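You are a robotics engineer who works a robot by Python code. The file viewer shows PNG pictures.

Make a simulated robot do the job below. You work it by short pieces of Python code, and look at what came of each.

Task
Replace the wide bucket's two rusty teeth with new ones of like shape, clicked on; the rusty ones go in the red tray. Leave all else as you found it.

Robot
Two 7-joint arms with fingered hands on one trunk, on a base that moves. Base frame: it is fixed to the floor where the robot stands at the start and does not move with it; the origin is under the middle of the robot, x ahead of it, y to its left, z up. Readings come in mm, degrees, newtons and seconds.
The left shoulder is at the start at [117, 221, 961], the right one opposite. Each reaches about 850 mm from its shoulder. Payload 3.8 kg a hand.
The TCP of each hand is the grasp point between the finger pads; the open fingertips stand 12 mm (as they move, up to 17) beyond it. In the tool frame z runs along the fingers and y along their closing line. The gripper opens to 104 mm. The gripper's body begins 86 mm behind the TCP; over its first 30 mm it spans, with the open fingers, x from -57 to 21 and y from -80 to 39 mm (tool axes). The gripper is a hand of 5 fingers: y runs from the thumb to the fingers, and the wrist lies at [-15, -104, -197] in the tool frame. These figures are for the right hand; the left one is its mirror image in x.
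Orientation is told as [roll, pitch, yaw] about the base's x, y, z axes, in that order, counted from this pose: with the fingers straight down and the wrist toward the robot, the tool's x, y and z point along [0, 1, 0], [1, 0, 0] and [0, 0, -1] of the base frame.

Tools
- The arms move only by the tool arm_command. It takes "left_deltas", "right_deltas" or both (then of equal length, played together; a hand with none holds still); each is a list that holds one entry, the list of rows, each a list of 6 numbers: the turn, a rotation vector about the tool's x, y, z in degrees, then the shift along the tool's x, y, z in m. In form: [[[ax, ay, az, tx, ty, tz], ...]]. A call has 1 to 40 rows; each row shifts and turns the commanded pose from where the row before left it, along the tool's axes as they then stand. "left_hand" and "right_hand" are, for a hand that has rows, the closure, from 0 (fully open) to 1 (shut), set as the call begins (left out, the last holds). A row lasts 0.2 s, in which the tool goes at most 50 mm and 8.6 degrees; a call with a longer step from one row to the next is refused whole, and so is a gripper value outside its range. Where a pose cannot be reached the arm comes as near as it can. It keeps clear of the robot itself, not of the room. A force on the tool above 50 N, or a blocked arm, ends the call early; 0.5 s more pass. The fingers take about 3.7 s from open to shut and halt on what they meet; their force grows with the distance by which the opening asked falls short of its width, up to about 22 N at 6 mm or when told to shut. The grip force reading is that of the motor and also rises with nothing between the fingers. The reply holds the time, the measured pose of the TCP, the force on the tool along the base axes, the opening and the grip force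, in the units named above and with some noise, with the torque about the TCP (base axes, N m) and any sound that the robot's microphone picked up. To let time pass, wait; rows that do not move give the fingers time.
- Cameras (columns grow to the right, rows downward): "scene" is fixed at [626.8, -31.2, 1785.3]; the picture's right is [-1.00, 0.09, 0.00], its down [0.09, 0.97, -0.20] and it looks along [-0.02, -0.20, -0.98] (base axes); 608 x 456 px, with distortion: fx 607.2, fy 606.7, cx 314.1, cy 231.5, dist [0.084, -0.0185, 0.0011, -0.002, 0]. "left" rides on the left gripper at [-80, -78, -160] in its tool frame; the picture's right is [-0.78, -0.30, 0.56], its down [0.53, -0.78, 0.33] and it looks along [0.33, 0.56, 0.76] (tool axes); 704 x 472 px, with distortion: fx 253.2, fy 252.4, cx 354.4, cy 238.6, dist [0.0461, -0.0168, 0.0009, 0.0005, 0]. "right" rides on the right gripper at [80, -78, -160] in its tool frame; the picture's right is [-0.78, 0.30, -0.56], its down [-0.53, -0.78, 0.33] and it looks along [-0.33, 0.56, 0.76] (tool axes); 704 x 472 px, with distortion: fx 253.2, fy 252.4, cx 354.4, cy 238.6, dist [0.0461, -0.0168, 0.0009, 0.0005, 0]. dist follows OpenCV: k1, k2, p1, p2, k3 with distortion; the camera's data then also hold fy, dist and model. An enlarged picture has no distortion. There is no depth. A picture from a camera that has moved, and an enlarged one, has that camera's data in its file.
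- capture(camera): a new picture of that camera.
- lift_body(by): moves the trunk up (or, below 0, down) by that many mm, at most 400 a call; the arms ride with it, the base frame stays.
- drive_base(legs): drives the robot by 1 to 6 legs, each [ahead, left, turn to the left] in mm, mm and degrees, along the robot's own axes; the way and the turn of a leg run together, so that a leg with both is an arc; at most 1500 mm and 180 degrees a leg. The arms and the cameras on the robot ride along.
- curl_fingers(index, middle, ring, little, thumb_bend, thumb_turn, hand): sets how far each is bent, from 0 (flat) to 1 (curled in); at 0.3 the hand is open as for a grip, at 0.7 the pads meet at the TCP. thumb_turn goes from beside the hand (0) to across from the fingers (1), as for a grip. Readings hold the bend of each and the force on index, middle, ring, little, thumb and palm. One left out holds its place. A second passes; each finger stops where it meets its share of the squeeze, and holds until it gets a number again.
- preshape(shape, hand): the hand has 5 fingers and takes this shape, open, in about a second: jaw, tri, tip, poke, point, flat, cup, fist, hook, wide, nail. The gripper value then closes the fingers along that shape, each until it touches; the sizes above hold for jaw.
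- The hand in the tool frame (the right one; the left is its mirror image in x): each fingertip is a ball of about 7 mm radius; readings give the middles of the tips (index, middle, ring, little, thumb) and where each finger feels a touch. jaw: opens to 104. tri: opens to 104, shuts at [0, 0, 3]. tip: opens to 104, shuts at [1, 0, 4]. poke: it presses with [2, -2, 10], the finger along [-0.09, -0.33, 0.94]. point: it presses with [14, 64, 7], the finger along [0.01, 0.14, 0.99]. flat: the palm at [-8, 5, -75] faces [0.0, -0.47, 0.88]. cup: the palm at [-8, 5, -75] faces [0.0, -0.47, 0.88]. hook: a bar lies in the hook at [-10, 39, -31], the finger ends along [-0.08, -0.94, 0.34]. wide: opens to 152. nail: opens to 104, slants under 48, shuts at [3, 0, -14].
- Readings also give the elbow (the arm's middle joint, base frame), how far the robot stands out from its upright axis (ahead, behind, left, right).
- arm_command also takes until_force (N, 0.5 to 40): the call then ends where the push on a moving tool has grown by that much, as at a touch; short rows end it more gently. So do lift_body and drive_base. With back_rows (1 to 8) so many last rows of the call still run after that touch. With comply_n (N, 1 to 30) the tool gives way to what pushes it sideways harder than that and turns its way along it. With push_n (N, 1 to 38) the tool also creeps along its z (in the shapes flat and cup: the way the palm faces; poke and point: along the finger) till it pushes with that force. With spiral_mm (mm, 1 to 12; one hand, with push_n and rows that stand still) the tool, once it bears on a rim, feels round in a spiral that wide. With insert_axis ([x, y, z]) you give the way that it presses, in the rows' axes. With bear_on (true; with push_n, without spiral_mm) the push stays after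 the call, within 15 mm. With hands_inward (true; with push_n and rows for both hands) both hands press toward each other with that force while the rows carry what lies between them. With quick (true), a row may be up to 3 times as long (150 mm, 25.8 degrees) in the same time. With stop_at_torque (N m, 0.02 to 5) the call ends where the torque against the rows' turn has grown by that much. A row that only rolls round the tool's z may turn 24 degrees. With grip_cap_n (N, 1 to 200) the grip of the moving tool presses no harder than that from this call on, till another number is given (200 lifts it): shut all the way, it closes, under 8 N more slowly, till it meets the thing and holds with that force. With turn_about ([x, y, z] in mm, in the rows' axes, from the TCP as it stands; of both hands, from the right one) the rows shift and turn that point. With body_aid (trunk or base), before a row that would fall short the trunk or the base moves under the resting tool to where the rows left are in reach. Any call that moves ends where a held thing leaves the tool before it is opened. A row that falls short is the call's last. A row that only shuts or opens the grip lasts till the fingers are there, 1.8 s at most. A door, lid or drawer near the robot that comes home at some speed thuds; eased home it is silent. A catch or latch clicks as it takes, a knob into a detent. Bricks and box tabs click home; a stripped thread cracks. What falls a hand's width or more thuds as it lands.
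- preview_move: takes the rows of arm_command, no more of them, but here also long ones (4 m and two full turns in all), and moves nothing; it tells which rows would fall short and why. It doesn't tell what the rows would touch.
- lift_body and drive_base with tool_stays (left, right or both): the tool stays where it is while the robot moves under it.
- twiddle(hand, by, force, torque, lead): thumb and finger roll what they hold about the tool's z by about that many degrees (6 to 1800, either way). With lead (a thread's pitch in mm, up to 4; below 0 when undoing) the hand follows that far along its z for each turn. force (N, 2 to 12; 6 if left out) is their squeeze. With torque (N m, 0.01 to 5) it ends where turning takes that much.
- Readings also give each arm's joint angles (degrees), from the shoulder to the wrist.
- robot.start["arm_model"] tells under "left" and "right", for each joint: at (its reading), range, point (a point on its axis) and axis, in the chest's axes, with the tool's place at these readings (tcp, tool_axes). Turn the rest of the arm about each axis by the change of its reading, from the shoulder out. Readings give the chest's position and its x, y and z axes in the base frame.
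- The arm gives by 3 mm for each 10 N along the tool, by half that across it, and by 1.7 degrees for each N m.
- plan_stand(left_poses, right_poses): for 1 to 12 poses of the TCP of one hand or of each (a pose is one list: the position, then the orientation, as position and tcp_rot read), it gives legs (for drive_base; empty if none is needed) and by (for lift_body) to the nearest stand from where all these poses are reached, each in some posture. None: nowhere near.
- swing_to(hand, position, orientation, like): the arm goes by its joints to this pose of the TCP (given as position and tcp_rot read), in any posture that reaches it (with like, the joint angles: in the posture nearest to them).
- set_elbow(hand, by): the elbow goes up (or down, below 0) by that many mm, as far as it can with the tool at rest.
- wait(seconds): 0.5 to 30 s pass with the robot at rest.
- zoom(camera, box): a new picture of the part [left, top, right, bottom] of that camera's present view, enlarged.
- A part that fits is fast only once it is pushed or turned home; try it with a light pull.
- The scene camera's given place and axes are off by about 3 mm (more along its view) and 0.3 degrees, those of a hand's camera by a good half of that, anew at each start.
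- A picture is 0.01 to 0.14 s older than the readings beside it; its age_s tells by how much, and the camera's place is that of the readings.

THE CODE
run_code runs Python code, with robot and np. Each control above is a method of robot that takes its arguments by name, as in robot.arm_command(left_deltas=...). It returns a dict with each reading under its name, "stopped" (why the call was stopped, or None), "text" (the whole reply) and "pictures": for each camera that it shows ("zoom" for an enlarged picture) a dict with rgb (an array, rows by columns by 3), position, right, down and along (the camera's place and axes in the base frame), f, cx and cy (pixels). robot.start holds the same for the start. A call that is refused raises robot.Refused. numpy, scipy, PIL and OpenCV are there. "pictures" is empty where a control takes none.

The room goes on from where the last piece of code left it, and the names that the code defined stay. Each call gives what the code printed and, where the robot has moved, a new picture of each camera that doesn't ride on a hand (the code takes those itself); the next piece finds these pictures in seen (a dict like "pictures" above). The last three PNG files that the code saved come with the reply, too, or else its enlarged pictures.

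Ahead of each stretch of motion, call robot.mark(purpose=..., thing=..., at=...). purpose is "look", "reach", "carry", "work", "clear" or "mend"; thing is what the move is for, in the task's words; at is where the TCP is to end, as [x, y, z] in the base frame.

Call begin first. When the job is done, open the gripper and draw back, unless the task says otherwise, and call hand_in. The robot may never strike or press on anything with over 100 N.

Request:
begin()

```text
The code runs in /workdir/runs/start0.
time: 0.0
left_position: [476.2, 88.4, 1103.6]
left_tcp_rot: [0.1, 0.0, 0.0]
left_contact_force: [0.8, 1.0, 0.5]
left_moment: [0.01, -0.02, 0.06]
left_grip_width: 103.7
left_grip_force: 0.0
left_shape: jaw
left_bend: [0.3, 0.3, 0.3, 0.3, 0.3, 0.97]
left_finger forces: [0.1, 0.1, 0.1, 0.0, 0.0, 0.1]
left_fingertips: [[-5.3, 58.3, 2.6], [10.6, 60.4, 4.1], [28.0, 60.8, 0.4], [43.2, 57.7, -18.2], [-0.2, -58.4, 1.9]]
left_joint angles: [141.5, 33.6, -61.2, 100.9, 87.9, -115.2, 65.2]
left_elbow: [333.4, 362.1, 1099.6]
right_position: [409.0, -295.4, 1109.5]
right_tcp_rot: [-0.1, 0.0, 0.0]
right_contact_force: [0.0, -0.4, 0.1]
right_moment: [0.02, 0.0, -0.01]
right_grip_width: 103.6
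right_grip_force: 0.0
right_shape: jaw
right_bend: [0.3, 0.3, 0.3, 0.3, 0.3, 0.97]
right_finger forces: [0.0, 0.0, 0.0, 0.0, 0.0, 0.0]
right_fingertips: [[5.8, 57.5, 3.3], [-10.5, 58.4, 3.9], [-28.1, 58.8, -0.6], [-44.1, 57.3, -18.5], [-0.3, -58.7, 2.0]]
right_joint angles: [152.1, 70.6, -65.3, 110.3, 101.1, -115.2, 42.3]
right_elbow: [202.9, -484.7, 1048.1]
trunk travel left (down, up): [-69.0, 387.0]
robot x, y, heading: [2.9, 0.1, -0.0]
stands out: [554.0, 316.0, 437.0, 560.0]
chest position: [80.9, 0.4, 976.0]
chest axes: [[0.925, 0.0, -0.38], [0.0, 1.0, 0.0001], [0.38, 0.0, 0.925]]
at 0 s; pictures: scene
```

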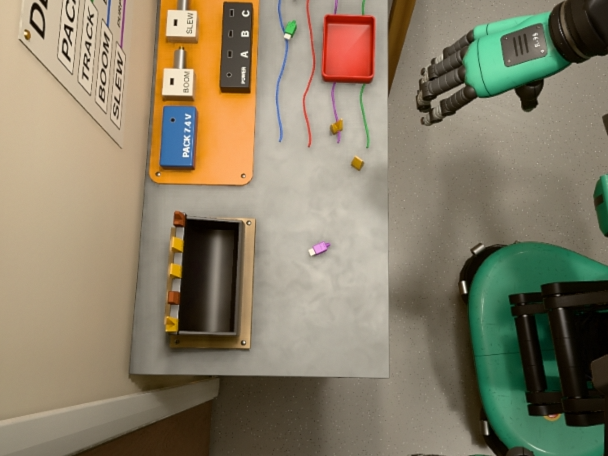

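```python
from PIL import Image
import cv2
def sv(p,name,scale=1):
    im=Image.fromarray(p['rgb'])
    if scale!=1: im=im.resize((int(im.width*scale),int(im.height*scale)),Image.LANCZOS)
    im.save(name)
print(robot.start.keys())
print({k:v for k,v in robot.start['pictures']['scene'].items() if k!='rgb'})
r=robot.capture(camera='scene'); S0=r['pictures']['scene']; sv(S0,'s.png',2)
r=robot.capture(camera='left'); L0=r['pictures']['left']; sv(L0,'l.png',1.5)
r=robot.capture(camera='right'); R0=r['pictures']['right']; sv(R0,'r.png',1.5)
print({k:v for k,v in R0.items() if k!='rgb'})
print(robot.start['arm_model'])
```

```text
dict_keys(['stopped', 'text', 'time', 'left_position', 'left_tcp_rot', 'left_contact_force', 'left_moment', 'left_grip_width', 'left_grip_force', 'left_shape', 'left_bend', 'left_finger forces', 'left_fingertips', 'left_joint angles', 'left_elbow', 'right_position', 'right_tcp_rot', 'right_contact_force', 'right_moment', 'right_grip_width', 'right_grip_force', 'right_shape', 'right_bend', 'right_finger forces', 'right_fingertips', 'right_joint angles', 'right_elbow', 'trunk travel left (down, up)', 'robot x, y, heading', 'stands out', 'chest position', 'chest axes', 'pictures', 'arm_model'])
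{'position': array([ 626.8,  -31.2, 1785.3]), 'right': array([-0.9955,  0.0946,  0.    ]), 'down': array([ 0.0926,  0.9747, -0.2032]), 'along': array([-0.0192, -0.2023, -0.9791]), 'f': 607.2, 'cx': 314.1, 'cy': 231.5, 'fy': 606.7, 'dist': array([ 0.084 , -0.0185,  0.0011, -0.002 ,  0.    ]), 'model': 'radial', 'age_s': 0.039}
{'position': array([ 333.5, -217.8, 1270.4]), 'right': array([ 0.2955, -0.7759,  0.5574]), 'down': array([-0.7767, -0.5349, -0.3327]), 'along': array([ 0.5563, -0.3345, -0.7607]), 'f': 253.2, 'cx': 354.4, 'cy': 238.6, 'fy': 252.4, 'dist': array([ 0.0461, -0.0168,  0.0009,  0.0005,  0.    ]), 'model': 'radial', 'age_s': 0.033}
{'left': {'at': [141.53, 33.61, -61.23, 100.93, 87.93, -115.17, 65.21], 'range': [[-66.0, 170.0], [-23.0, 147.0], [-147.0, 147.0], [2.0, 144.0], [-164.0, 164.0], [-115.0, 115.0], [-172.0, 172.0]], 'point': [[39.6, 152.1, 0.1], [39.6, 221.1, 0.1], [85.0, 269.6, 57.3], [188.6, 361.2, 210.7], [185.2, 287.0, 290.5], [146.8, 103.7, 411.7], [194.1, 103.7, 383.6]], 'axis': [[0.0, -1.0, 0.0], [-0.7831, 0.0, 0.6219], [-0.5179, -0.5535, -0.6522], [0.8521, -0.4009, -0.3364], [0.1721, 0.8217, -0.5434], [-0.4631, -0.4194, -0.7808], [-0.8601, -0.0001, 0.5102]], 'slides': [False, False, False, False, False, False, False], 'tcp': [318.3, 88.7, 268.9], 'tool_axes': [[-0.0001, 1.0, -0.0001], [0.9251, 0.0001, 0.3798], [0.3798, 0.0, -0.9251]]}, 'right': {'at': [152.08, 70.63, -65.27, 110.27, 101.09, -115.17, 42.32], 'range': [[-66.0, 170.0], [-23.0, 147.0], [-147.0, 147.0], [2.0, 144.0], [-164.0, 164.0], [-115.0, 115.0], [-172.0, 172.0]], 'point': [[39.6, -152.0, 0.2], [39.6, -221.1, 0.2], [53.2, -303.7, 25.8], [85.8, -487.6, 113.9], [87.9, -446.8, 215.0], [82.4, -310.9, 391.8], [129.7, -310.9, 363.7]], 'axis': [[0.0, -1.0, 0.0], [0.8837, 0.0, -0.468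], [0.1552, -0.9434, 0.2931], [-0.9874, -0.1387, 0.0762], [-0.0244, 0.6094, 0.7925], [0.3434, -0.7394, 0.5791], [0.8601, 0.0, -0.5101]], 'slides': [False, False, False, False, False, False, False], 'tcp': [254.0, -295.9, 249.0], 'tool_axes': [[0.0, 1.0, 0.0], [0.925, 0.0, 0.38], [0.38, 0.0, -0.925]]}}
at 0 s; pictures: s.png, l.png, r.png
```

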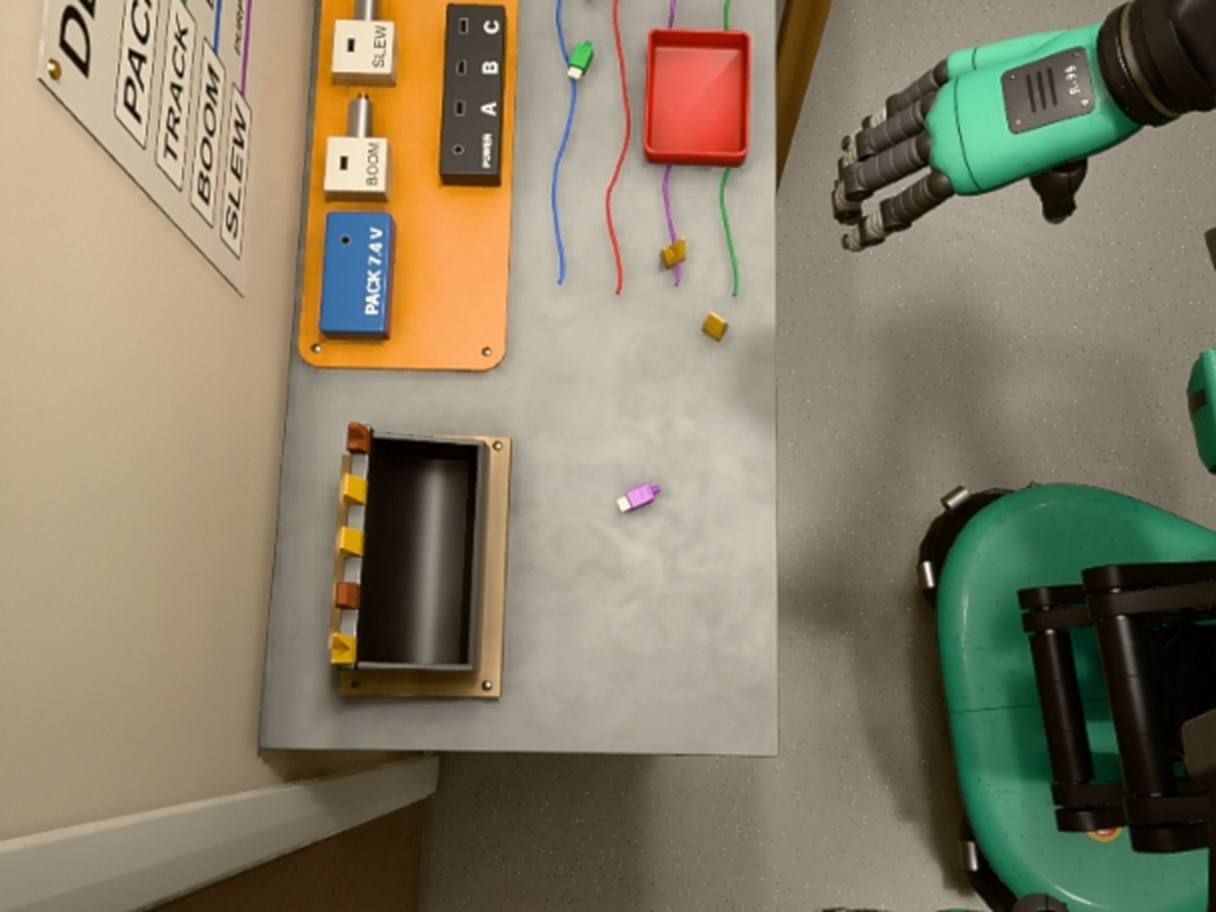

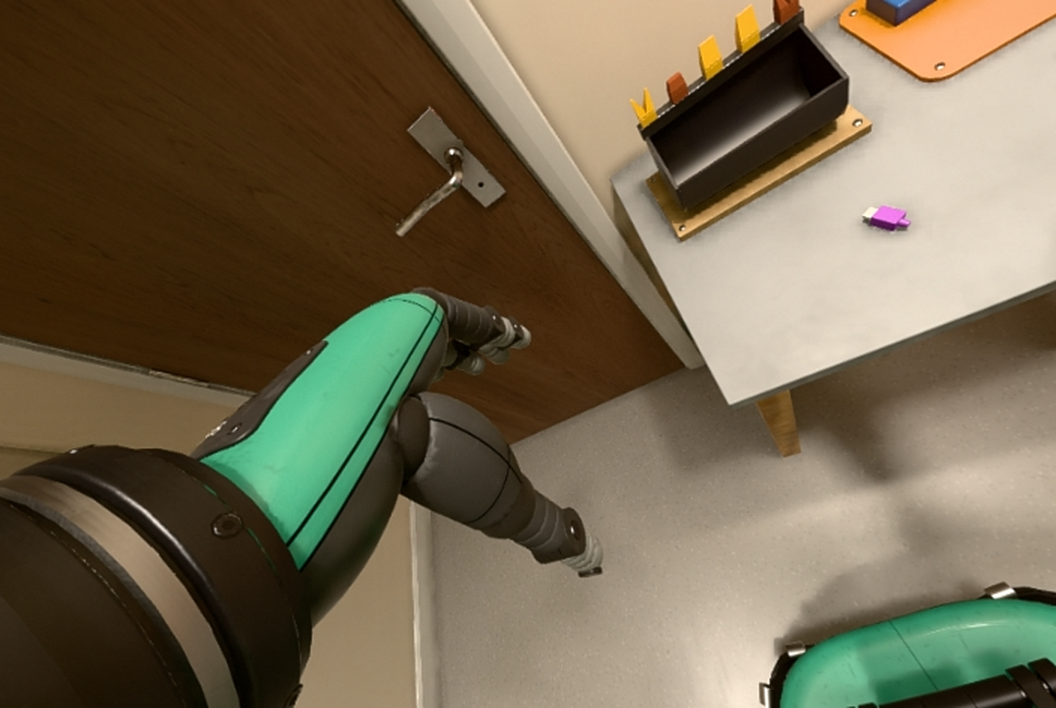

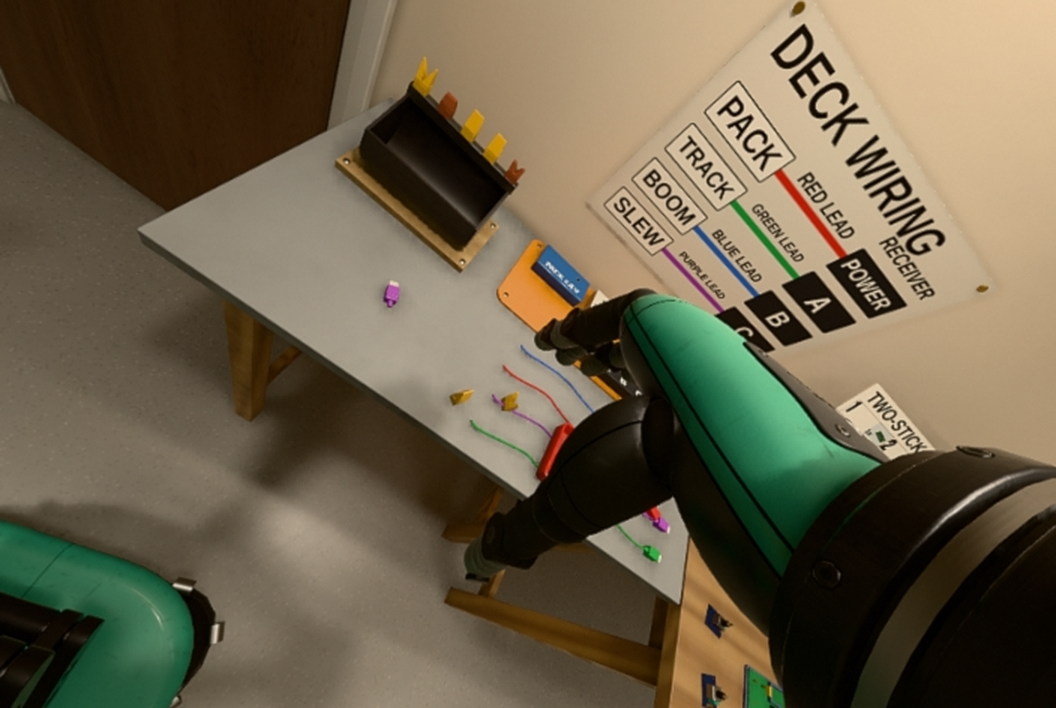

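```python
Z={}
def zm(cam,box,name):
    r=robot.zoom(camera=cam,box=box); p=r['pictures']['zoom']; Z[name]=p; sv(p,name+'.png'); 
    print(name,p['rgb'].shape,{k:v for k,v in p.items() if k!='rgb'})
    return p
zm('scene',[140,200,260,350],'zb')
zm('scene',[310,105,390,185],'zn')
zm('left',[410,0,560,110],'zl')
```

```text
zb (454, 608, 3) {'position': array([ 626.8,  -31.2, 1785.3]), 'right': array([-0.9955,  0.0946,  0.    ]), 'down': array([ 0.0926,  0.9747, -0.2032]), 'along': array([-0.0192, -0.2023, -0.9791]), 'f': 1845.8, 'cx': 648.1, 'cy': 95.6, 'age_s': 0.039}
zn (454, 608, 3) {'position': array([ 626.8,  -31.2, 1785.3]), 'right': array([-0.9955,  0.0946,  0.    ]), 'down': array([ 0.0926,  0.9747, -0.2032]), 'along': array([-0.0192, -0.2023, -0.9791]), 'f': 3461.1, 'cx': 99.5, 'cy': 719.6, 'age_s': 0.039}
zl (474, 704, 3) {'position': array([ 399.3,    8.8, 1264.3]), 'right': array([-0.296 , -0.7755, -0.5576]), 'down': array([-0.7766,  0.5353, -0.3321]), 'along': array([ 0.556 ,  0.3347, -0.7608]), 'f': 1113.8, 'cx': -207.1, 'cy': 1026.6, 'age_s': 0.021}
at 0 s; pictures: zb.png, zn.png, zl.png
```

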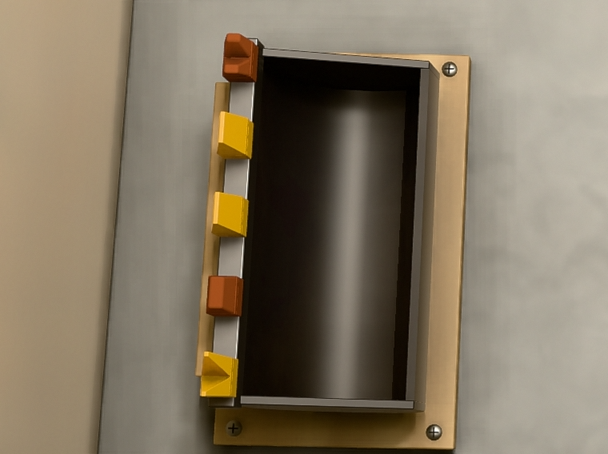

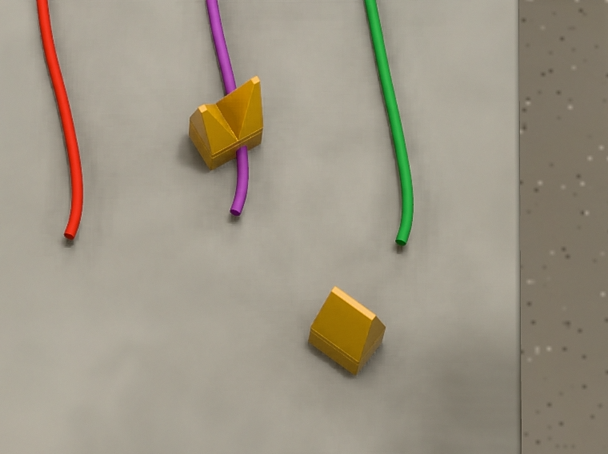

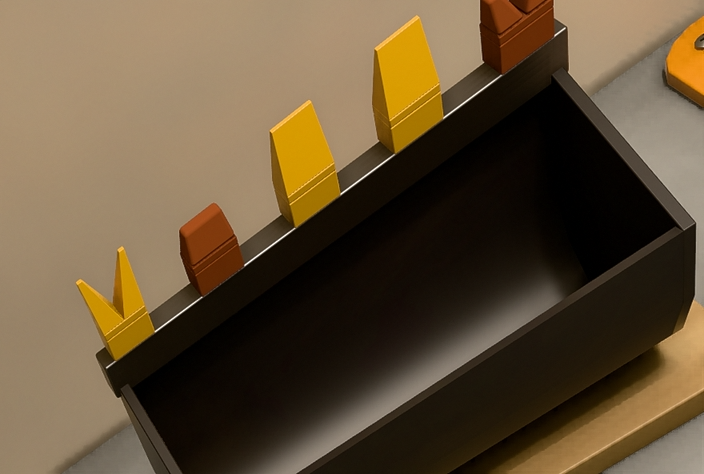

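```python
zm('right',[255,25,375,135],'zrb')
zm('right',[285,240,365,295],'zrn')
zm('right',[340,270,560,472],'zrr')
```

```text
zrb (474, 704, 3) {'position': array([ 333.5, -217.8, 1270.4]), 'right': array([ 0.2955, -0.7759,  0.5574]), 'down': array([-0.7767, -0.5349, -0.3327]), 'along': array([ 0.5563, -0.3345, -0.7607]), 'f': 1121.5, 'cx': 524.3, 'cy': 928.8, 'age_s': 0.033}
zrn (474, 704, 3) {'position': array([ 333.5, -217.8, 1270.4]), 'right': array([ 0.2955, -0.7759,  0.5574]), 'down': array([-0.7767, -0.5349, -0.3327]), 'along': array([ 0.5563, -0.3345, -0.7607]), 'f': 2180.7, 'cx': 604.4, 'cy': -12.2, 'age_s': 0.033}
zrr (474, 704, 3) {'position': array([ 333.5, -217.8, 1270.4]), 'right': array([ 0.2955, -0.7759,  0.5574]), 'down': array([-0.7767, -0.5349, -0.3327]), 'along': array([ 0.5563, -0.3345, -0.7607]), 'f': 608.7, 'cx': 127.8, 'cy': -73.8, 'age_s': 0.033}
at 0 s; pictures: zrb.png, zrn.png, zrr.png
```

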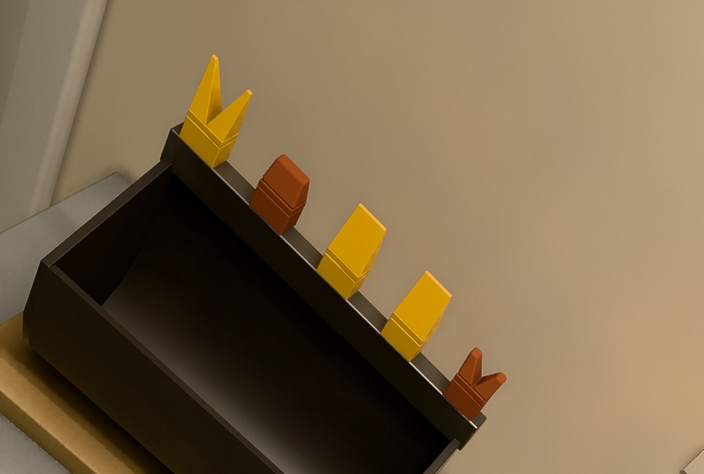

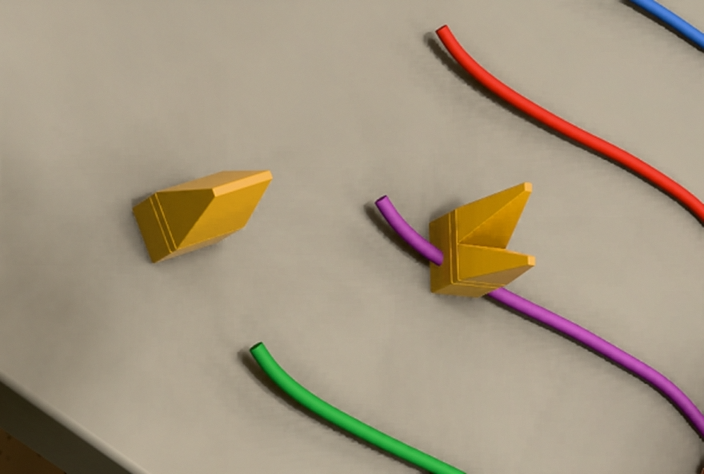

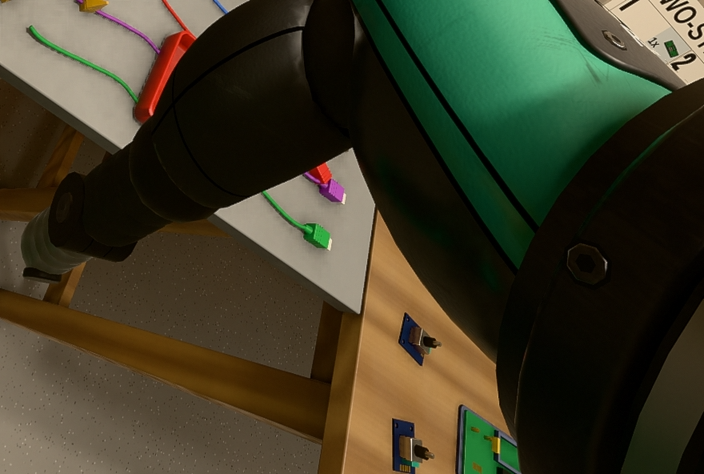

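```python
from scipy.spatial.transform import Rotation as Rot
def ray(p,u,v):
    if 'dist' in p and p.get('dist') is not None:
        K=np.array([[p['f'],0,p['cx']],[0,p.get('fy',p['f']),p['cy']],[0,0,1.]])
        x,y=cv2.undistortPoints(np.array([[[u,v]]],float),K,np.array(p['dist'],float))[0,0]
    else:
        x=(u-p['cx'])/p['f']; y=(v-p['cy'])/p['f']
    d=np.array(p['right'])*x+np.array(p['down'])*y+np.array(p['along'])
    return np.array(p['position'],float),d/np.linalg.norm(d)
def tri(*obs):
    A=np.zeros((3,3));b=np.zeros(3);rs=[]
    for p,u,v in obs:
        o,d=ray(p,u,v);M=np.eye(3)-np.outer(d,d);A+=M;b+=M@o;rs.append((o,M))
    X=np.linalg.solve(A,b)
    return X.round(1),[round(float(np.linalg.norm(M@(X-o))),1) for o,M in rs]
def onz(p,u,v,z):
    o,d=ray(p,u,v);return (o+d*(z-o[2])/d[2]).round(1)
def proj(p,X):
    X=np.atleast_2d(X).astype(float)-p['position']
    c=np.stack([X@p['right'],X@p['down'],X@p['along']],1)
    if 'dist' in p and p.get('dist') is not None:
        K=np.array([[p['f'],0,p['cx']],[0,p.get('fy',p['f']),p['cy']],[0,0,1.]])
        return cv2.projectPoints(c,np.zeros(3),np.zeros(3),K,np.array(p['dist'],float))[0][:,0]
    return np.stack([p['cx']+p['f']*c[:,0]/c[:,2],p['cy']+p['f']*c[:,1]/c[:,2]],1)
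print('yellow twin tip L',tri((Z['zl'],79,281),(Z['zrb'],215,56),(Z['zb'],203,389)))
print('yellow twin tip R',tri((Z['zl'],120,248),(Z['zrb'],250,91),(Z['zb'],205,354)))
print('t3 tip L',tri((Z['zl'],271,130),(Z['zrb'],360,204)),' R',tri((Z['zl'],310,101),(Z['zrb'],385,231)))
print('t4 tip L',tri((Z['zl'],376,48),(Z['zrb'],427,271)),' R',tri((Z['zl'],418,16),(Z['zrb'],451,295)))
print('bucket near corner R',tri((Z['zl'],695,224),(Z['zb'],430,61)))
print('new chisel tips',tri((Z['zn'],334,290),(Z['zrn'],270,175)),tri((Z['zn'],375,317),(Z['zrn'],186,192)))
print('new twin tips',tri((Z['zn'],202,108),(Z['zrn'],528,187)),tri((Z['zn'],255,80),(Z['zrn'],532,260)))
zm('scene',[165,200,205,240],'zs5')
zm('scene',[155,280,195,340],'zs2')
zm('right',[325,95,365,135],'zr5')
```

```text
yellow twin tip L (array([815.1, -85.7, 979.2]), [2.2, 1.1, 1.5])
yellow twin tip R (array([ 813.8, -102. ,  978.9]), [1.8, 1.4, 0.7])
t3 tip L (array([ 811.7, -159.2,  976.2]), [1.2, 1.2])  R (array([ 810.3, -173. ,  975.6]), [1.2, 1.2])
t4 tip L (array([ 807.8, -195.5,  976.3]), [0.9, 0.9])  R (array([ 805.6, -209. ,  976.6]), [0.8, 0.8])
bucket near corner R (array([ 713.8, -236.9,  914.3]), [1.4, 1.4])
new chisel tips (array([ 533.3, -334.3,  876.5]), [1.2, 1.2]) (array([ 522.5, -323.6,  873.4]), [1.6, 1.6])
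new twin tips (array([ 564.1, -390. ,  876.7]), [0.7, 0.7]) (array([ 548.6, -396.7,  877.5]), [0.8, 0.8])
zs5 (454, 608, 3) {'position': array([ 626.8,  -31.2, 1785.3]), 'right': array([-0.9955,  0.0946,  0.    ]), 'down': array([ 0.0926,  0.9747, -0.2032]), 'along': array([-0.0192, -0.2023, -0.9791]), 'f': 6929.4, 'cx': 1769.6, 'cy': 358.2, 'age_s': 0.039}
zs2 (454, 608, 3) {'position': array([ 626.8,  -31.2, 1785.3]), 'right': array([-0.9955,  0.0946,  0.    ]), 'down': array([ 0.0926,  0.9747, -0.2032]), 'along': array([-0.0192, -0.2023, -0.9791]), 'f': 4625.8, 'cx': 1355.7, 'cy': -367.0, 'age_s': 0.039}
zr5 (474, 704, 3) {'position': array([ 333.5, -217.8, 1270.4]), 'right': array([ 0.2955, -0.7759,  0.5574]), 'down': array([-0.7767, -0.5349, -0.3327]), 'along': array([ 0.5563, -0.3345, -0.7607]), 'f': 3064.1, 'cx': 465.3, 'cy': 1723.4, 'age_s': 0.033}
at 0 s; pictures: zs5.png, zs2.png, zr5.png
```

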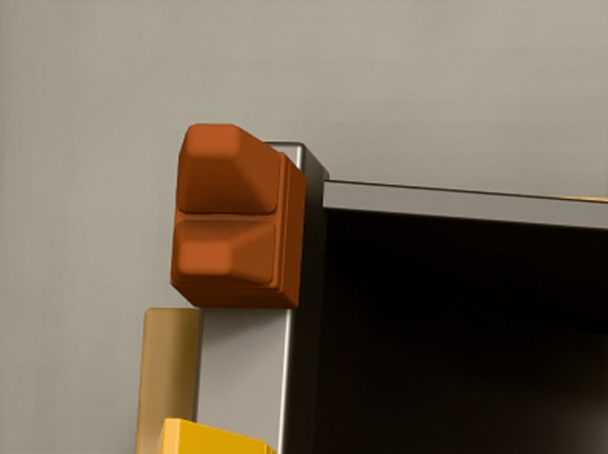

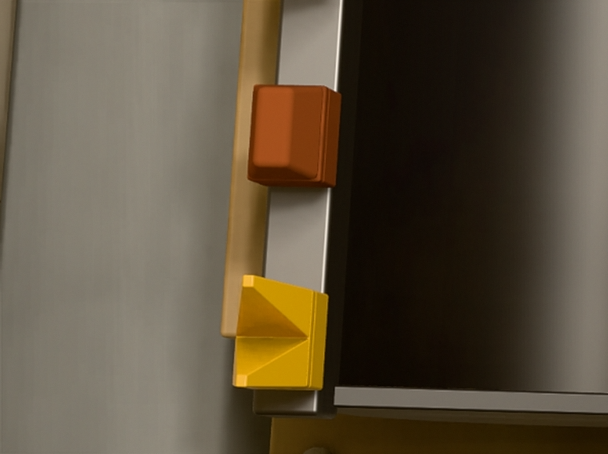

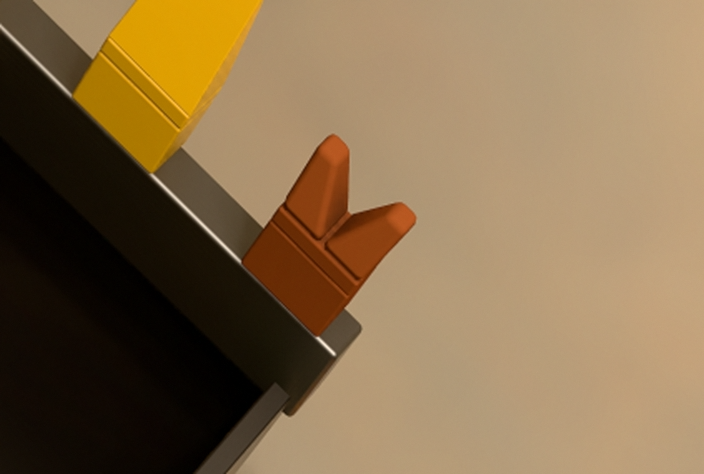

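```python
zm('right',[268,35,328,95],'zr2')
zm('left',[418,25,488,90],'zl2')
zm('scene',[315,5,385,90],'ztray')
```

```text
zr2 (474, 704, 3) {'position': array([ 333.5, -217.8, 1270.4]), 'right': array([ 0.2955, -0.7759,  0.5574]), 'down': array([-0.7767, -0.5349, -0.3327]), 'along': array([ 0.5563, -0.3345, -0.7607]), 'f': 2060.1, 'cx': 803.7, 'cy': 1628.9, 'age_s': 0.033}
zl2 (474, 704, 3) {'position': array([ 399.3,    8.8, 1264.3]), 'right': array([-0.296 , -0.7755, -0.5576]), 'down': array([-0.7766,  0.5353, -0.3321]), 'along': array([ 0.556 ,  0.3347, -0.7608]), 'f': 1893.5, 'cx': -369.0, 'cy': 1566.5, 'age_s': 0.021}
ztray (454, 608, 3) {'position': array([ 626.8,  -31.2, 1785.3]), 'right': array([-0.9955,  0.0946,  0.    ]), 'down': array([ 0.0926,  0.9747, -0.2032]), 'along': array([-0.0192, -0.2023, -0.9791]), 'f': 3303.5, 'cx': 109.1, 'cy': 1221.3, 'age_s': 0.039}
at 0 s; pictures: zr2.png, zl2.png, ztray.png
```

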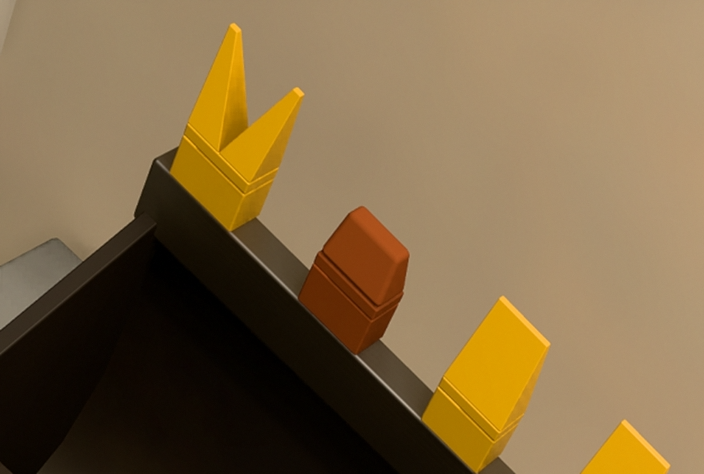

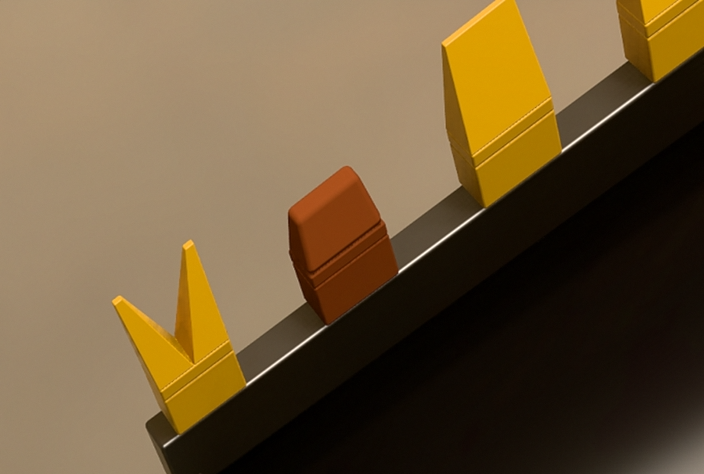

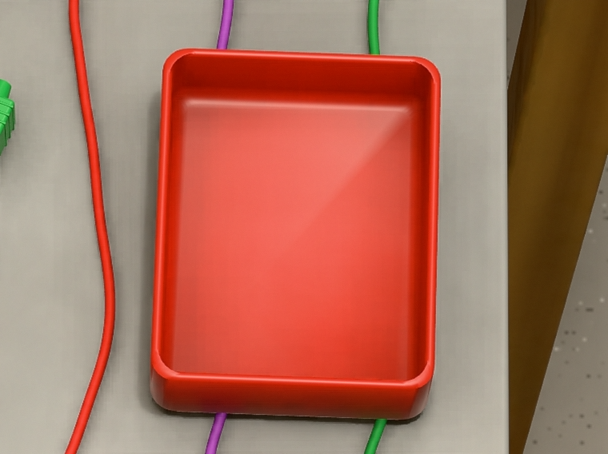

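```python
zm('scene',[322,112,352,142],'znt')
zm('scene',[343,148,373,178],'znc')
zm('left',[480,0,545,45],'zl5')
```

```text
znt (454, 608, 3) {'position': array([ 626.8,  -31.2, 1785.3]), 'right': array([-0.9955,  0.0946,  0.    ]), 'down': array([ 0.0926,  0.9747, -0.2032]), 'along': array([-0.0192, -0.2023, -0.9791]), 'f': 9239.1, 'cx': -44.6, 'cy': 1815.0, 'age_s': 0.039}
znc (454, 608, 3) {'position': array([ 626.8,  -31.2, 1785.3]), 'right': array([-0.9955,  0.0946,  0.    ]), 'down': array([ 0.0926,  0.9747, -0.2032]), 'along': array([-0.0192, -0.2023, -0.9791]), 'f': 9214.2, 'cx': -361.7, 'cy': 1266.1, 'age_s': 0.039}
zl5 (474, 704, 3) {'position': array([ 399.3,    8.8, 1264.3]), 'right': array([-0.296 , -0.7755, -0.5576]), 'down': array([-0.7766,  0.5353, -0.3321]), 'along': array([ 0.556 ,  0.3347, -0.7608]), 'f': 2724.9, 'cx': -1299.9, 'cy': 2506.5, 'age_s': 0.021}
at 0 s; pictures: znt.png, znc.png, zl5.png
```

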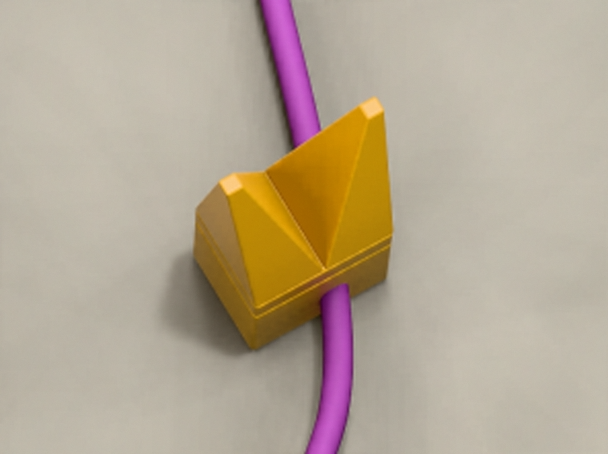

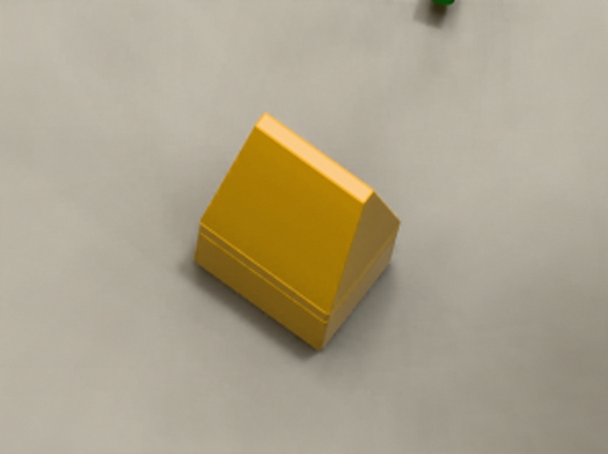

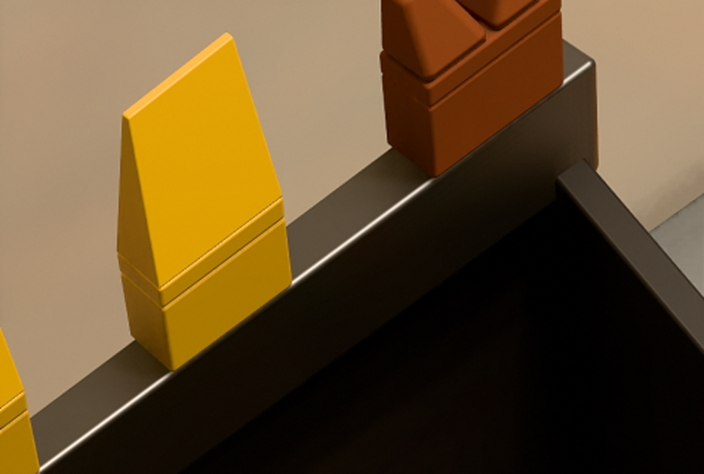

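```python
from scipy.optimize import least_squares
camof={k:('scene' if abs(v['position'][2]-1785.3)<1 else 'left' if v['position'][1]>0 else 'right') for k,v in Z.items()}
P0=dict(bx=810,by=-166,bz=936,byaw=-4.4,pitch=36,w=18,t=14,hb=15,Hc=40,Ht=42,wc=7,wt=8,cx=528,cy=-329,cyaw=45,tx=556,ty=-393,tyaw=113,tz=835)
OBS=[]
def ob(img,obj,feat,u,v): OBS.append((img,obj,feat,u,v))
for a in [('zr2',1,'tipL',234,26),('zr2',1,'tipR',298,91),('zr2',1,'FL',171,172),('zr2',1,'FR',231,231),('zr2',1,'BR',257,216),('zr2',1,'sFL',188,124),('zr2',1,'sFR',249,184),('zr2',1,'sBR',279,168),
('zr2',2,'FL',298,298),('zr2',2,'FR',356,354),('zr2',2,'BR',381,338),('zr2',3,'tipL',503,297),('zr2',3,'tipR',549,344),('zr2',3,'FL',422,418),
('zl2',1,'tipL',118,299),('zl2',1,'tipR',188,243),('zl2',1,'FL',179,434),('zl2',1,'FR',246,385),('zl2',2,'FL',329,325),('zl2',2,'FR',398,272),('zl2',3,'FL',485,208),('zl2',3,'FR',561,152),('zl2',3,'BL',460,184),('zl2',3,'tipL',445,43),('zl2',4,'FL',654,82),
('zl5',4,'FL',172,371),('zl5',4,'FR',291,285),('zl5',4,'BL',134,338),('zl5',4,'tipL',126,115),('zl5',4,'tipR',229,35),('zl5',5,'FL',436,177),('zl5',5,'FR',563,86),('zl5',5,'BL',388,144),
('zr5',4,'FL',74,96),('zr5',4,'FR',151,173),('zr5',5,'FL',242,261),('zr5',5,'FR',317,335),
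('zs2',1,'tipR',249,282),('zs2',1,'tipL',240,380),('zs2',1,'FL',323,390),('zs2',1,'FR',328,295),('zs2',2,'FL',336,187),('zs2',2,'FR',341,94),('zs5',5,'FL',298,308),('zs5',5,'FR',305,177),('zs5',5,'BL',198,307),
('znc','c','tipR',261,119),('znc','c','tipL',367,196),('znc','c','BR',195,261),('znc','c','BL',320,351),('znc','c','FL',392,258),('znc','c','sBR',201,222),('znc','c','sBL',330,314),('znc','c','sFL',400,222),
('zrn','c','tipR',270,175),('zrn','c','tipL',186,192),('zrn','c','BL',134,209),('zrn','c','FL',153,263),
('znt','t','BR',253,350),('znt','t','BL',388,279),('znt','t','FR',195,257),('znt','t','tipR',231,185),('znt','t','tipL',371,108),('znt','t','sBR',256,307),('znt','t','sBL',392,233),('znt','t','sFR',196,211),
('zrn','t','tipR',528,187),('zrn','t','tipL',532,260),('zrn','t','BR',430,225),('zrn','t','BL',432,292)]: ob(*a)
def frame(P,obj):
    if obj=='c': o=np.array([P['cx'],P['cy'],P['tz']]);y=P['cyaw']
    elif obj=='t': o=np.array([P['tx'],P['ty'],P['tz']]);y=P['tyaw']
    else:
        y=P['byaw'];o=np.array([P['bx'],P['by'],P['bz']])+Rot.from_euler('z',y,degrees=True).apply([0,(3-obj)*P['pitch'],0])
    return o,Rot.from_euler('z',y,degrees=True).as_matrix()
def loc(P,twin,f):
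    if f.startswith('tip'):
        s=1 if f[-1]=='L' else -1
        return np.array([0,s*(P['wt'] if twin else P['wc']),P['Ht'] if twin else P['Hc']])
    c=P['hb'] if f[0]=='s' else 0
    return np.array([(-1 if f[-2]=='F' else 1)*P['t']/2,(1 if f[-1]=='L' else -1)*P['w']/2,c])
def pt(P,obj,f):
    o,R=frame(P,obj);return o+R@loc(P,obj in(1,5,'t'),f)
def corr(p,e):
    M=np.stack([p['right'],p['down'],p['along']],1)
    q=dict(p);q['position']=p['position']+M@e[:3];M2=M@Rot.from_rotvec(np.radians(e[3:])).as_matrix()
    q['right'],q['down'],q['along']=M2.T;return q
def fit(P0,verbose=True):
    keys=list(P0)
    def un(x): return dict(zip(keys,x)),{c:x[len(keys)+6*i:len(keys)+6*i+6] for i,c in enumerate(['scene','left','right'])}
    def res(x):
        P,E=un(x);r=[];C={}
        for img,obj,f,u,v in OBS:
            if img not in C: C[img]=corr(Z[img],E[camof[img]])
            X=pt(P,obj,f);p=C[img]
            sig=max(1.5,0.15*p['f']/np.linalg.norm(X-p['position']))
            r+=list((proj(p,X)[0]-[u,v])/sig)
        r+=list(E['scene']/[2,2,4,.2,.2,.2])+list(E['left']/[1.2,1.2,2,.12,.12,.12])+list(E['right']/[1.2,1.2,2,.12,.12,.12])
        return np.array(r)
    s=least_squares(res,np.r_[[P0[k] for k in keys],np.zeros(18)],loss='soft_l1')
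    P,E=un(s.x);sd=np.sqrt(np.diag(np.linalg.inv(s.jac.T@s.jac)))
    if verbose:
        print({k:(round(float(P[k]),2),round(float(sd[i]),2)) for i,k in enumerate(keys)});print({k:v.round(2) for k,v in E.items()})
        r=s.fun[:2*len(OBS)].reshape(-1,2);print('rms',np.sqrt((r**2).mean()));print([(OBS[i][:3],r[i].round(1)) for i in range(len(OBS)) if np.abs(r[i]).max()>2.5])
    return P,E
P,E=fit(P0)
for i in (2,5): print(i,frame(P,i)[0])
Sc=corr(S0,E['scene'])
for n,uv in dict(tblFL=(389,378),tblBL=(130,373),tblF=(388,20),tblB=(146,180)).items(): print(n,onz(Sc,*uv,P['tz']))
T=corr(Z['ztray'],E['scene'])
for h in (20,25,30): print(h,[onz(T,*uv,P['tz']+h) for uv in [(165,48),(441,57),(435,388),(151,378)]])
print(onz(T,290,416,P['tz']),onz(T,300,103,P['tz']+2))
```

```text
{'bx': (809.3, 2.87), 'by': (-166.25, 1.22), 'bz': (943.87, 2.66), 'byaw': (-6.49, 0.14), 'pitch': (36.35, 0.22), 'w': (16.77, 0.13), 't': (12.58, 0.13), 'hb': (12.73, 0.22), 'Hc': (34.07, 0.26), 'Ht': (34.13, 0.29), 'wc': (6.87, 0.09), 'wt': (8.52, 0.1), 'cx': (531.98, 1.7), 'cy': (-331.64, 1.81), 'cyaw': (47.61, 0.45), 'tx': (560.07, 1.84), 'ty': (-395.94, 2.14), 'tyaw': (114.55, 0.43), 'tz': (837.04, 3.58)}
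{'scene': array([-0.32,  0.87, -0.53,  0.09, -0.24, -0.01]), 'left': array([ 0.49,  0.16, -0.29, -0.  ,  0.09, -0.04]), 'right': array([ 0.17, -0.23, -0.25,  0.05, -0.06,  0.28])}
rms 1.7052547710414867
[(('zrn', 'c', 'tipL'), array([19. ,  0.3]))]
2 [ 813.40917484 -130.13286666  943.87291805]
5 [ 801.08695637 -238.48543827  943.87291805]
tblFL [520.9   7.6 837. ]
tblBL [908.3 -37.7 837. ]
tblF [ 452.4 -583.1  837. ]
tblB [ 874.5 -338.5  837. ]
20 [array([ 560.7, -592.6,  857. ]), array([ 475.9, -581.3,  857. ]), array([ 490.3, -471.5,  857. ]), array([ 575.7, -483. ,  857. ])]
25 [array([ 561.1, -589.5,  862. ]), array([ 476.7, -578.3,  862. ]), array([ 491.1, -469.2,  862. ]), array([ 576. , -480.6,  862. ])]
30 [array([ 561.5, -586.5,  867. ]), array([ 477.5, -575.4,  867. ]), array([ 491.8, -466.8,  867. ]), array([ 576.2, -478.1,  867. ])]
[ 533. -476.  837.] [ 519.  -580.4  839. ]
at 0 s; pictures: none, as the robot has not moved
```

```python
OBS[:]=[o for o in OBS if o[:3]!=('zrn','c','tipL')]; ob('zrn','c','tipL',215,191)
P,E=fit(P0)
RB=np.array([[0,1,0],[1,0,0],[0,0,-1.]]).T
def Rof(rpy): return Rot.from_euler('xyz',rpy,degrees=True).as_matrix()@RB
def rpyof(R): return Rot.from_matrix(R@RB.T).as_euler('xyz',degrees=True)
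def rows_from(poses):
    rows=[]
    for (p0,R0_),(p1,R1) in zip(poses[:-1],poses[1:]):
        rows.append([float(x) for x in np.r_[Rot.from_matrix(R0_.T@R1).as_rotvec(degrees=True),R0_.T@(np.array(p1)-p0)/1000]])
    return rows
st=robot.start
cur=(np.array(st['right_position']),Rof(st['right_tcp_rot']))
poses=[[801,-238.5,1010,0,0,-6.5],[801,-238.5,955,0,0,-6.5],[801,-238.5,1010,0,0,-6.5],[526,-530,920,0,0,-67],[526,-530,855,0,0,-67],[560,-396,900,0,0,-65.5],[560,-396,849,0,0,-65.5],[813.4,-130,1010,0,0,-6.5],[813.4,-130,955,0,0,-6.5],[526,-530,855,0,0,20],[532,-331.6,900,0,0,47.6],[532,-331.6,849,0,0,47.6]]
print(robot.plan_stand(right_poses=poses))
r=robot.preview_move(right_deltas=[rows_from([cur]+[(np.array(p[:3],float),Rof(p[3:])) for p in poses])]);print(r)
```

```text
{'bx': (809.52, 2.87), 'by': (-166.35, 1.2), 'bz': (943.8, 2.66), 'byaw': (-6.48, 0.14), 'pitch': (36.36, 0.22), 'w': (16.78, 0.13), 't': (12.58, 0.13), 'hb': (12.74, 0.22), 'Hc': (34.11, 0.26), 'Ht': (34.13, 0.29), 'wc': (6.86, 0.09), 'wt': (8.52, 0.1), 'cx': (532.18, 1.69), 'cy': (-331.89, 1.78), 'cyaw': (47.63, 0.46), 'tx': (560.28, 1.83), 'ty': (-396.21, 2.11), 'tyaw': (114.55, 0.43), 'tz': (836.83, 3.58)}
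{'scene': array([-0.35,  0.86, -0.64,  0.1 , -0.25, -0.03]), 'left': array([ 0.51,  0.1 , -0.32, -0.  ,  0.09, -0.04]), 'right': array([ 0.1 , -0.21, -0.32,  0.05, -0.04,  0.29])}
rms 0.5818182223654822
[]
{'stopped': None, 'text': 'legs: [[150.0, 0.0, 0.0]]\nby: 0.0', 'legs': [[150.0, 0.0, 0.0]], 'by': 0.0, 'pictures': {}}
{'stopped': None, 'text': 'right hand would fall short: row 1, 3, 8, 9 (row 1: the arm is stretched; short by 9.0 mm and 0.0 degrees; another posture of the arm reaches the last pose; with body_aid the robot looks for a place from which the rows are in reach)\nright fingertips at the last pose, as now bent (base frame): [[568.0, -285.0, 847.0], [581.0, -295.0, 846.0], [593.0, -307.0, 850.0], [603.0, -319.0, 869.0], [493.0, -375.0, 848.0]]', 'right hand would fall short': 'row 1, 3, 8, 9 (row 1: the arm is stretched; short by 9.0 mm and 0.0 degrees; another posture of the arm reaches the last pose; with body_aid the robot looks for a place from which the rows are in reach)', 'right fingertips at the last pose, as now bent (base frame)': [[568.0, -285.0, 847.0], [581.0, -295.0, 846.0], [593.0, -307.0, 850.0], [603.0, -319.0, 869.0], [493.0, -375.0, 848.0]], 'pictures': {}}
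at 0 s; pictures: scene
```

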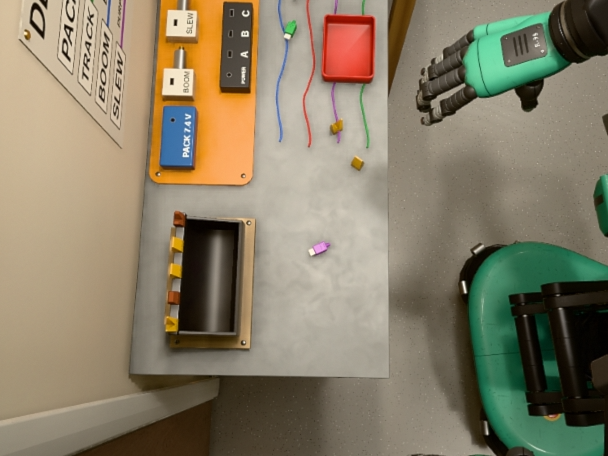

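```python
route=[[720,-240,1040,0,0,-6.5],[801,-238.5,1010,0,0,-6.5],[801,-238.5,955,0,0,-6.5],[801,-238.5,1010,0,0,-6.5],[526,-545,920,0,0,-65],[526,-545,855,0,0,-65],[526,-545,910,0,0,-65],[560,-396,910,0,0,-65.5],[560,-396,849,0,0,-65.5],[560,-396,930,0,0,-65.5],[801,-238.5,1010,0,0,-6.5],[813.4,-130,1010,0,0,-6.5],[813.4,-130,955,0,0,-6.5],[813.4,-130,1010,0,0,-6.5],[528,-505,920,0,0,20],[528,-505,855,0,0,20],[528,-505,920,0,0,20],[532,-331.6,910,0,0,47.6],[532,-331.6,849,0,0,47.6],[532,-331.6,930,0,0,47.6],[813.4,-130,1010,0,0,-6.5],[813.4,-130,955,0,0,-6.5]]
for dx,dy in [(60,0),(80,0),(100,0),(120,0),(150,0)]:
    r=robot.preview_move(right_deltas=[rows_from([cur]+[(np.array(p[:3],float)-[dx,dy,0],Rof(p[3:])) for p in route])]);print(dx,dy,r['text'].split('\n')[0])
print('base front',onz(Sc,470,300,280),onz(Sc,460,280,100),'knee',onz(Sc,510,298,600))
print('leg',tri((L0,791/1.5,454/1.5),(R0,249/1.5,418/1.5)))
print('poster pin',tri((S0,27,34),(R0,798/1.5,8/1.5)))
```

```text
60 0 every row is in reach
80 0 every row is in reach
100 0 right hand would fall short: row 8, 12, 13, 14, 21, 22 (row 8: joint 6 at its end (1 is at the shoulder); short by 46.0 mm and 0.0 degrees; another posture of the arm reaches the last pose; with body_aid the robot looks for a place from which the rows are in reach)
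120 0 right hand would fall short: row 12, 13, 14, 21, 22 (row 12: joint 2 at its end (1 is at the shoulder); short by 33.0 mm and 0.0 degrees; another posture of the arm reaches the last pose; with body_aid the robot looks for a place from which the rows are in reach)
150 0 every row is in reach
base front [ 238.  -136.9  280. ] [ 210.6 -206.8  100. ] knee [ 244.  -111.2  600. ]
leg (array([ 585.2,  -49. , -115.6]), [1.4, 1.4])
poster pin (array([ 870.9, -360.3, 1240.5]), [1.6, 1.6])
at 0 s; pictures: scene
```

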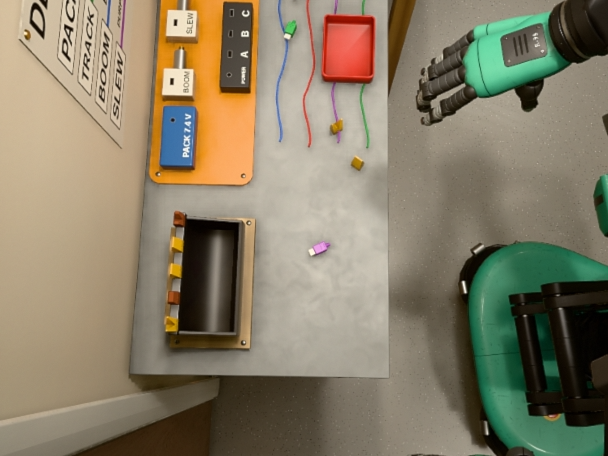

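```python
AM=robot.start['arm_model']['right']
def fk(q,cp,CA):
    R=np.eye(3);t=np.zeros(3);pts=[]
    for i in range(7):
        a=np.array(AM['axis'][i]);a=a/np.linalg.norm(a);p=np.array(AM['point'][i])
        pts.append(cp+CA@(R@p+t))
        Ri=Rot.from_rotvec(a*np.radians(q[i]-AM['at'][i])).as_matrix()
        t=t+R@(p-Ri@p);R=R@Ri
    return cp+CA@(R@np.array(AM['tcp'])+t),CA@R@np.array(AM['tool_axes']).T,pts
cp0=np.array(st['chest position']);CA0=np.array(st['chest axes']).T
print(fk(AM['at'],cp0,CA0)[:2])
rng=np.array(AM['range']);mid=rng.mean(1);half=(rng[:,1]-rng[:,0])/2
def ik(p,R,q0,cp,CA):
    def f(q):
        a,b,_=fk(q,cp,CA)
        return np.r_[a-p,3*Rot.from_matrix(b.T@R).as_rotvec(degrees=True),1.0*((q-mid)/half)**3]
    s=least_squares(f,np.clip(q0,rng[:,0]+.1,rng[:,1]-.1),bounds=(rng[:,0],rng[:,1]));return s.x,np.linalg.norm(s.fun[:6])
for d in ([80,0,0],[80,-60,0],[80,0,100]):
    q=np.array(AM['at']);print(d)
    for i in (1,2,5,7,8,11,12,15,18):
        p=route[i];q,e=ik(np.array(p[:3]),Rof(p[3:]),q,cp0+d,CA0);print('  ',p,q.round(0),round(e,1),fk(q,cp0+d,CA0)[2][3].round(0))
```

```text
(array([ 410.47   , -295.5    , 1109.77541]), array([[ 0.00000000e+00,  1.00002500e+00,  1.36557432e-17],
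       [ 1.00000000e+00,  0.00000000e+00,  0.00000000e+00],
       [ 1.00000000e-04, -1.36557432e-17, -1.00002500e+00]]))
[80, 0, 0]
   [801, -238.5, 1010, 0, 0, -6.5] [131.  36. -76.  65.  72. -88.  33.] 0.0 [ 437. -367. 1047.]
   [801, -238.5, 955, 0, 0, -6.5] [125.  40. -76.  73.  70. -85.  37.] 0.0 [ 432. -387. 1019.]
   [526, -545, 855, 0, 0, -65] [ 63. 117. -37. 118.  74. -78.  81.] 0.0 [ 141. -490. 1063.]
   [560, -396, 910, 0, 0, -65.5] [ 27. 123.  10. 123.  89. -90. 100.] 0.0 [ 214. -464. 1125.]
   [560, -396, 849, 0, 0, -65.5] [ 23. 119.   5. 128.  81. -86. 107.] 0.0 [ 225. -473. 1108.]
   [813.4, -130, 1010, 0, 0, -6.5] [-42. 147.  90.  74.  79. -76.  49.] 29.5 [ 433. -355. 1073.]
   [813.4, -130, 955, 0, 0, -6.5] [-47. 147.  90.  76.  75. -76.  51.] 19.0 [ 442. -355. 1051.]
   [528, -505, 855, 0, 0, 20] [-16.  68.  68. 106.  94. -87. -21.] 0.0 [ 154. -502.  889.]
   [532, -331.6, 849, 0, 0, 47.6] [ -7.  75.  52. 123. 105. -81. -22.] 0.0 [ 188. -509.  907.]
[80, -60, 0]
   [801, -238.5, 1010, 0, 0, -6.5] [132.  29. -78.  64.  72. -89.  39.] 0.0 [ 449. -399. 1056.]
   [801, -238.5, 955, 0, 0, -6.5] [126.  34. -78.  73.  69. -85.  44.] 0.0 [ 447. -419. 1028.]
   [526, -545, 855, 0, 0, -65] [ 55. 118. -28. 126.  76. -82.  90.] 0.0 [ 152. -545. 1080.]
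   [560, -396, 910, 0, 0, -65.5] [ 16. 126.  24. 125.  93. -93. 109.] 0.0 [ 245. -509. 1139.]
   [560, -396, 849, 0, 0, -65.5] [ 10. 123.  22. 130.  85. -90. 116.] 0.0 [ 262. -519. 1120.]
   [813.4, -130, 1010, 0, 0, -6.5] [-43. 147.  90.  81.  77. -71.  57.] 53.1 [ 434. -415. 1071.]
   [813.4, -130, 955, 0, 0, -6.5] [-48. 147.  90.  83.  73. -71.  59.] 43.7 [ 444. -415. 1048.]
   [528, -505, 855, 0, 0, 20] [-16.  67.  67. 117.  93. -85. -11.] 0.0 [ 152. -560.  884.]
   [532, -331.6, 849, 0, 0, 47.6] [  1.  80.  41. 130. 103. -75. -12.] 0.0 [ 207. -572.  925.]
[80, 0, 100]
   [801, -238.5, 1010, 0, 0, -6.5] [119.  43. -76.  78.  67. -81.  40.] 0.0 [ 428. -399. 1097.]
   [801, -238.5, 955, 0, 0, -6.5] [113.  45. -75.  82.  63. -77.  43.] 0.0 [ 423. -408. 1070.]
   [526, -545, 855, 0, 0, -65] [ 63. 112. -53. 121.  61. -70.  91.] 0.0 [ 154. -500. 1139.]
   [560, -396, 910, 0, 0, -65.5] [ 104.   86.  -72.  129.   59. -107.  101.] 0.0 [ 247. -510. 1063.]
   [560, -396, 849, 0, 0, -65.5] [  89.   86.  -69.  130.   52. -100.  106.] 0.0 [ 244. -510. 1053.]
   [813.4, -130, 1010, 0, 0, -6.5] [122.  28. -80.  72.  65. -82.  49.] 0.0 [ 464. -333. 1112.]
   [813.4, -130, 955, 0, 0, -6.5] [116.  30. -80.  76.  61. -79.  52.] 0.0 [ 464. -343. 1082.]
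   [528, -505, 855, 0, 0, 20] [100. 113. -83. 109. 112. -51. -32.] 0.0 [ 112. -500. 1084.]
   [532, -331.6, 849, 0, 0, 47.6] [ 89. 104. -73. 125. 112. -50. -35.] 0.0 [ 159. -510. 1087.]
at 0 s; pictures: none, as the robot has not moved
```

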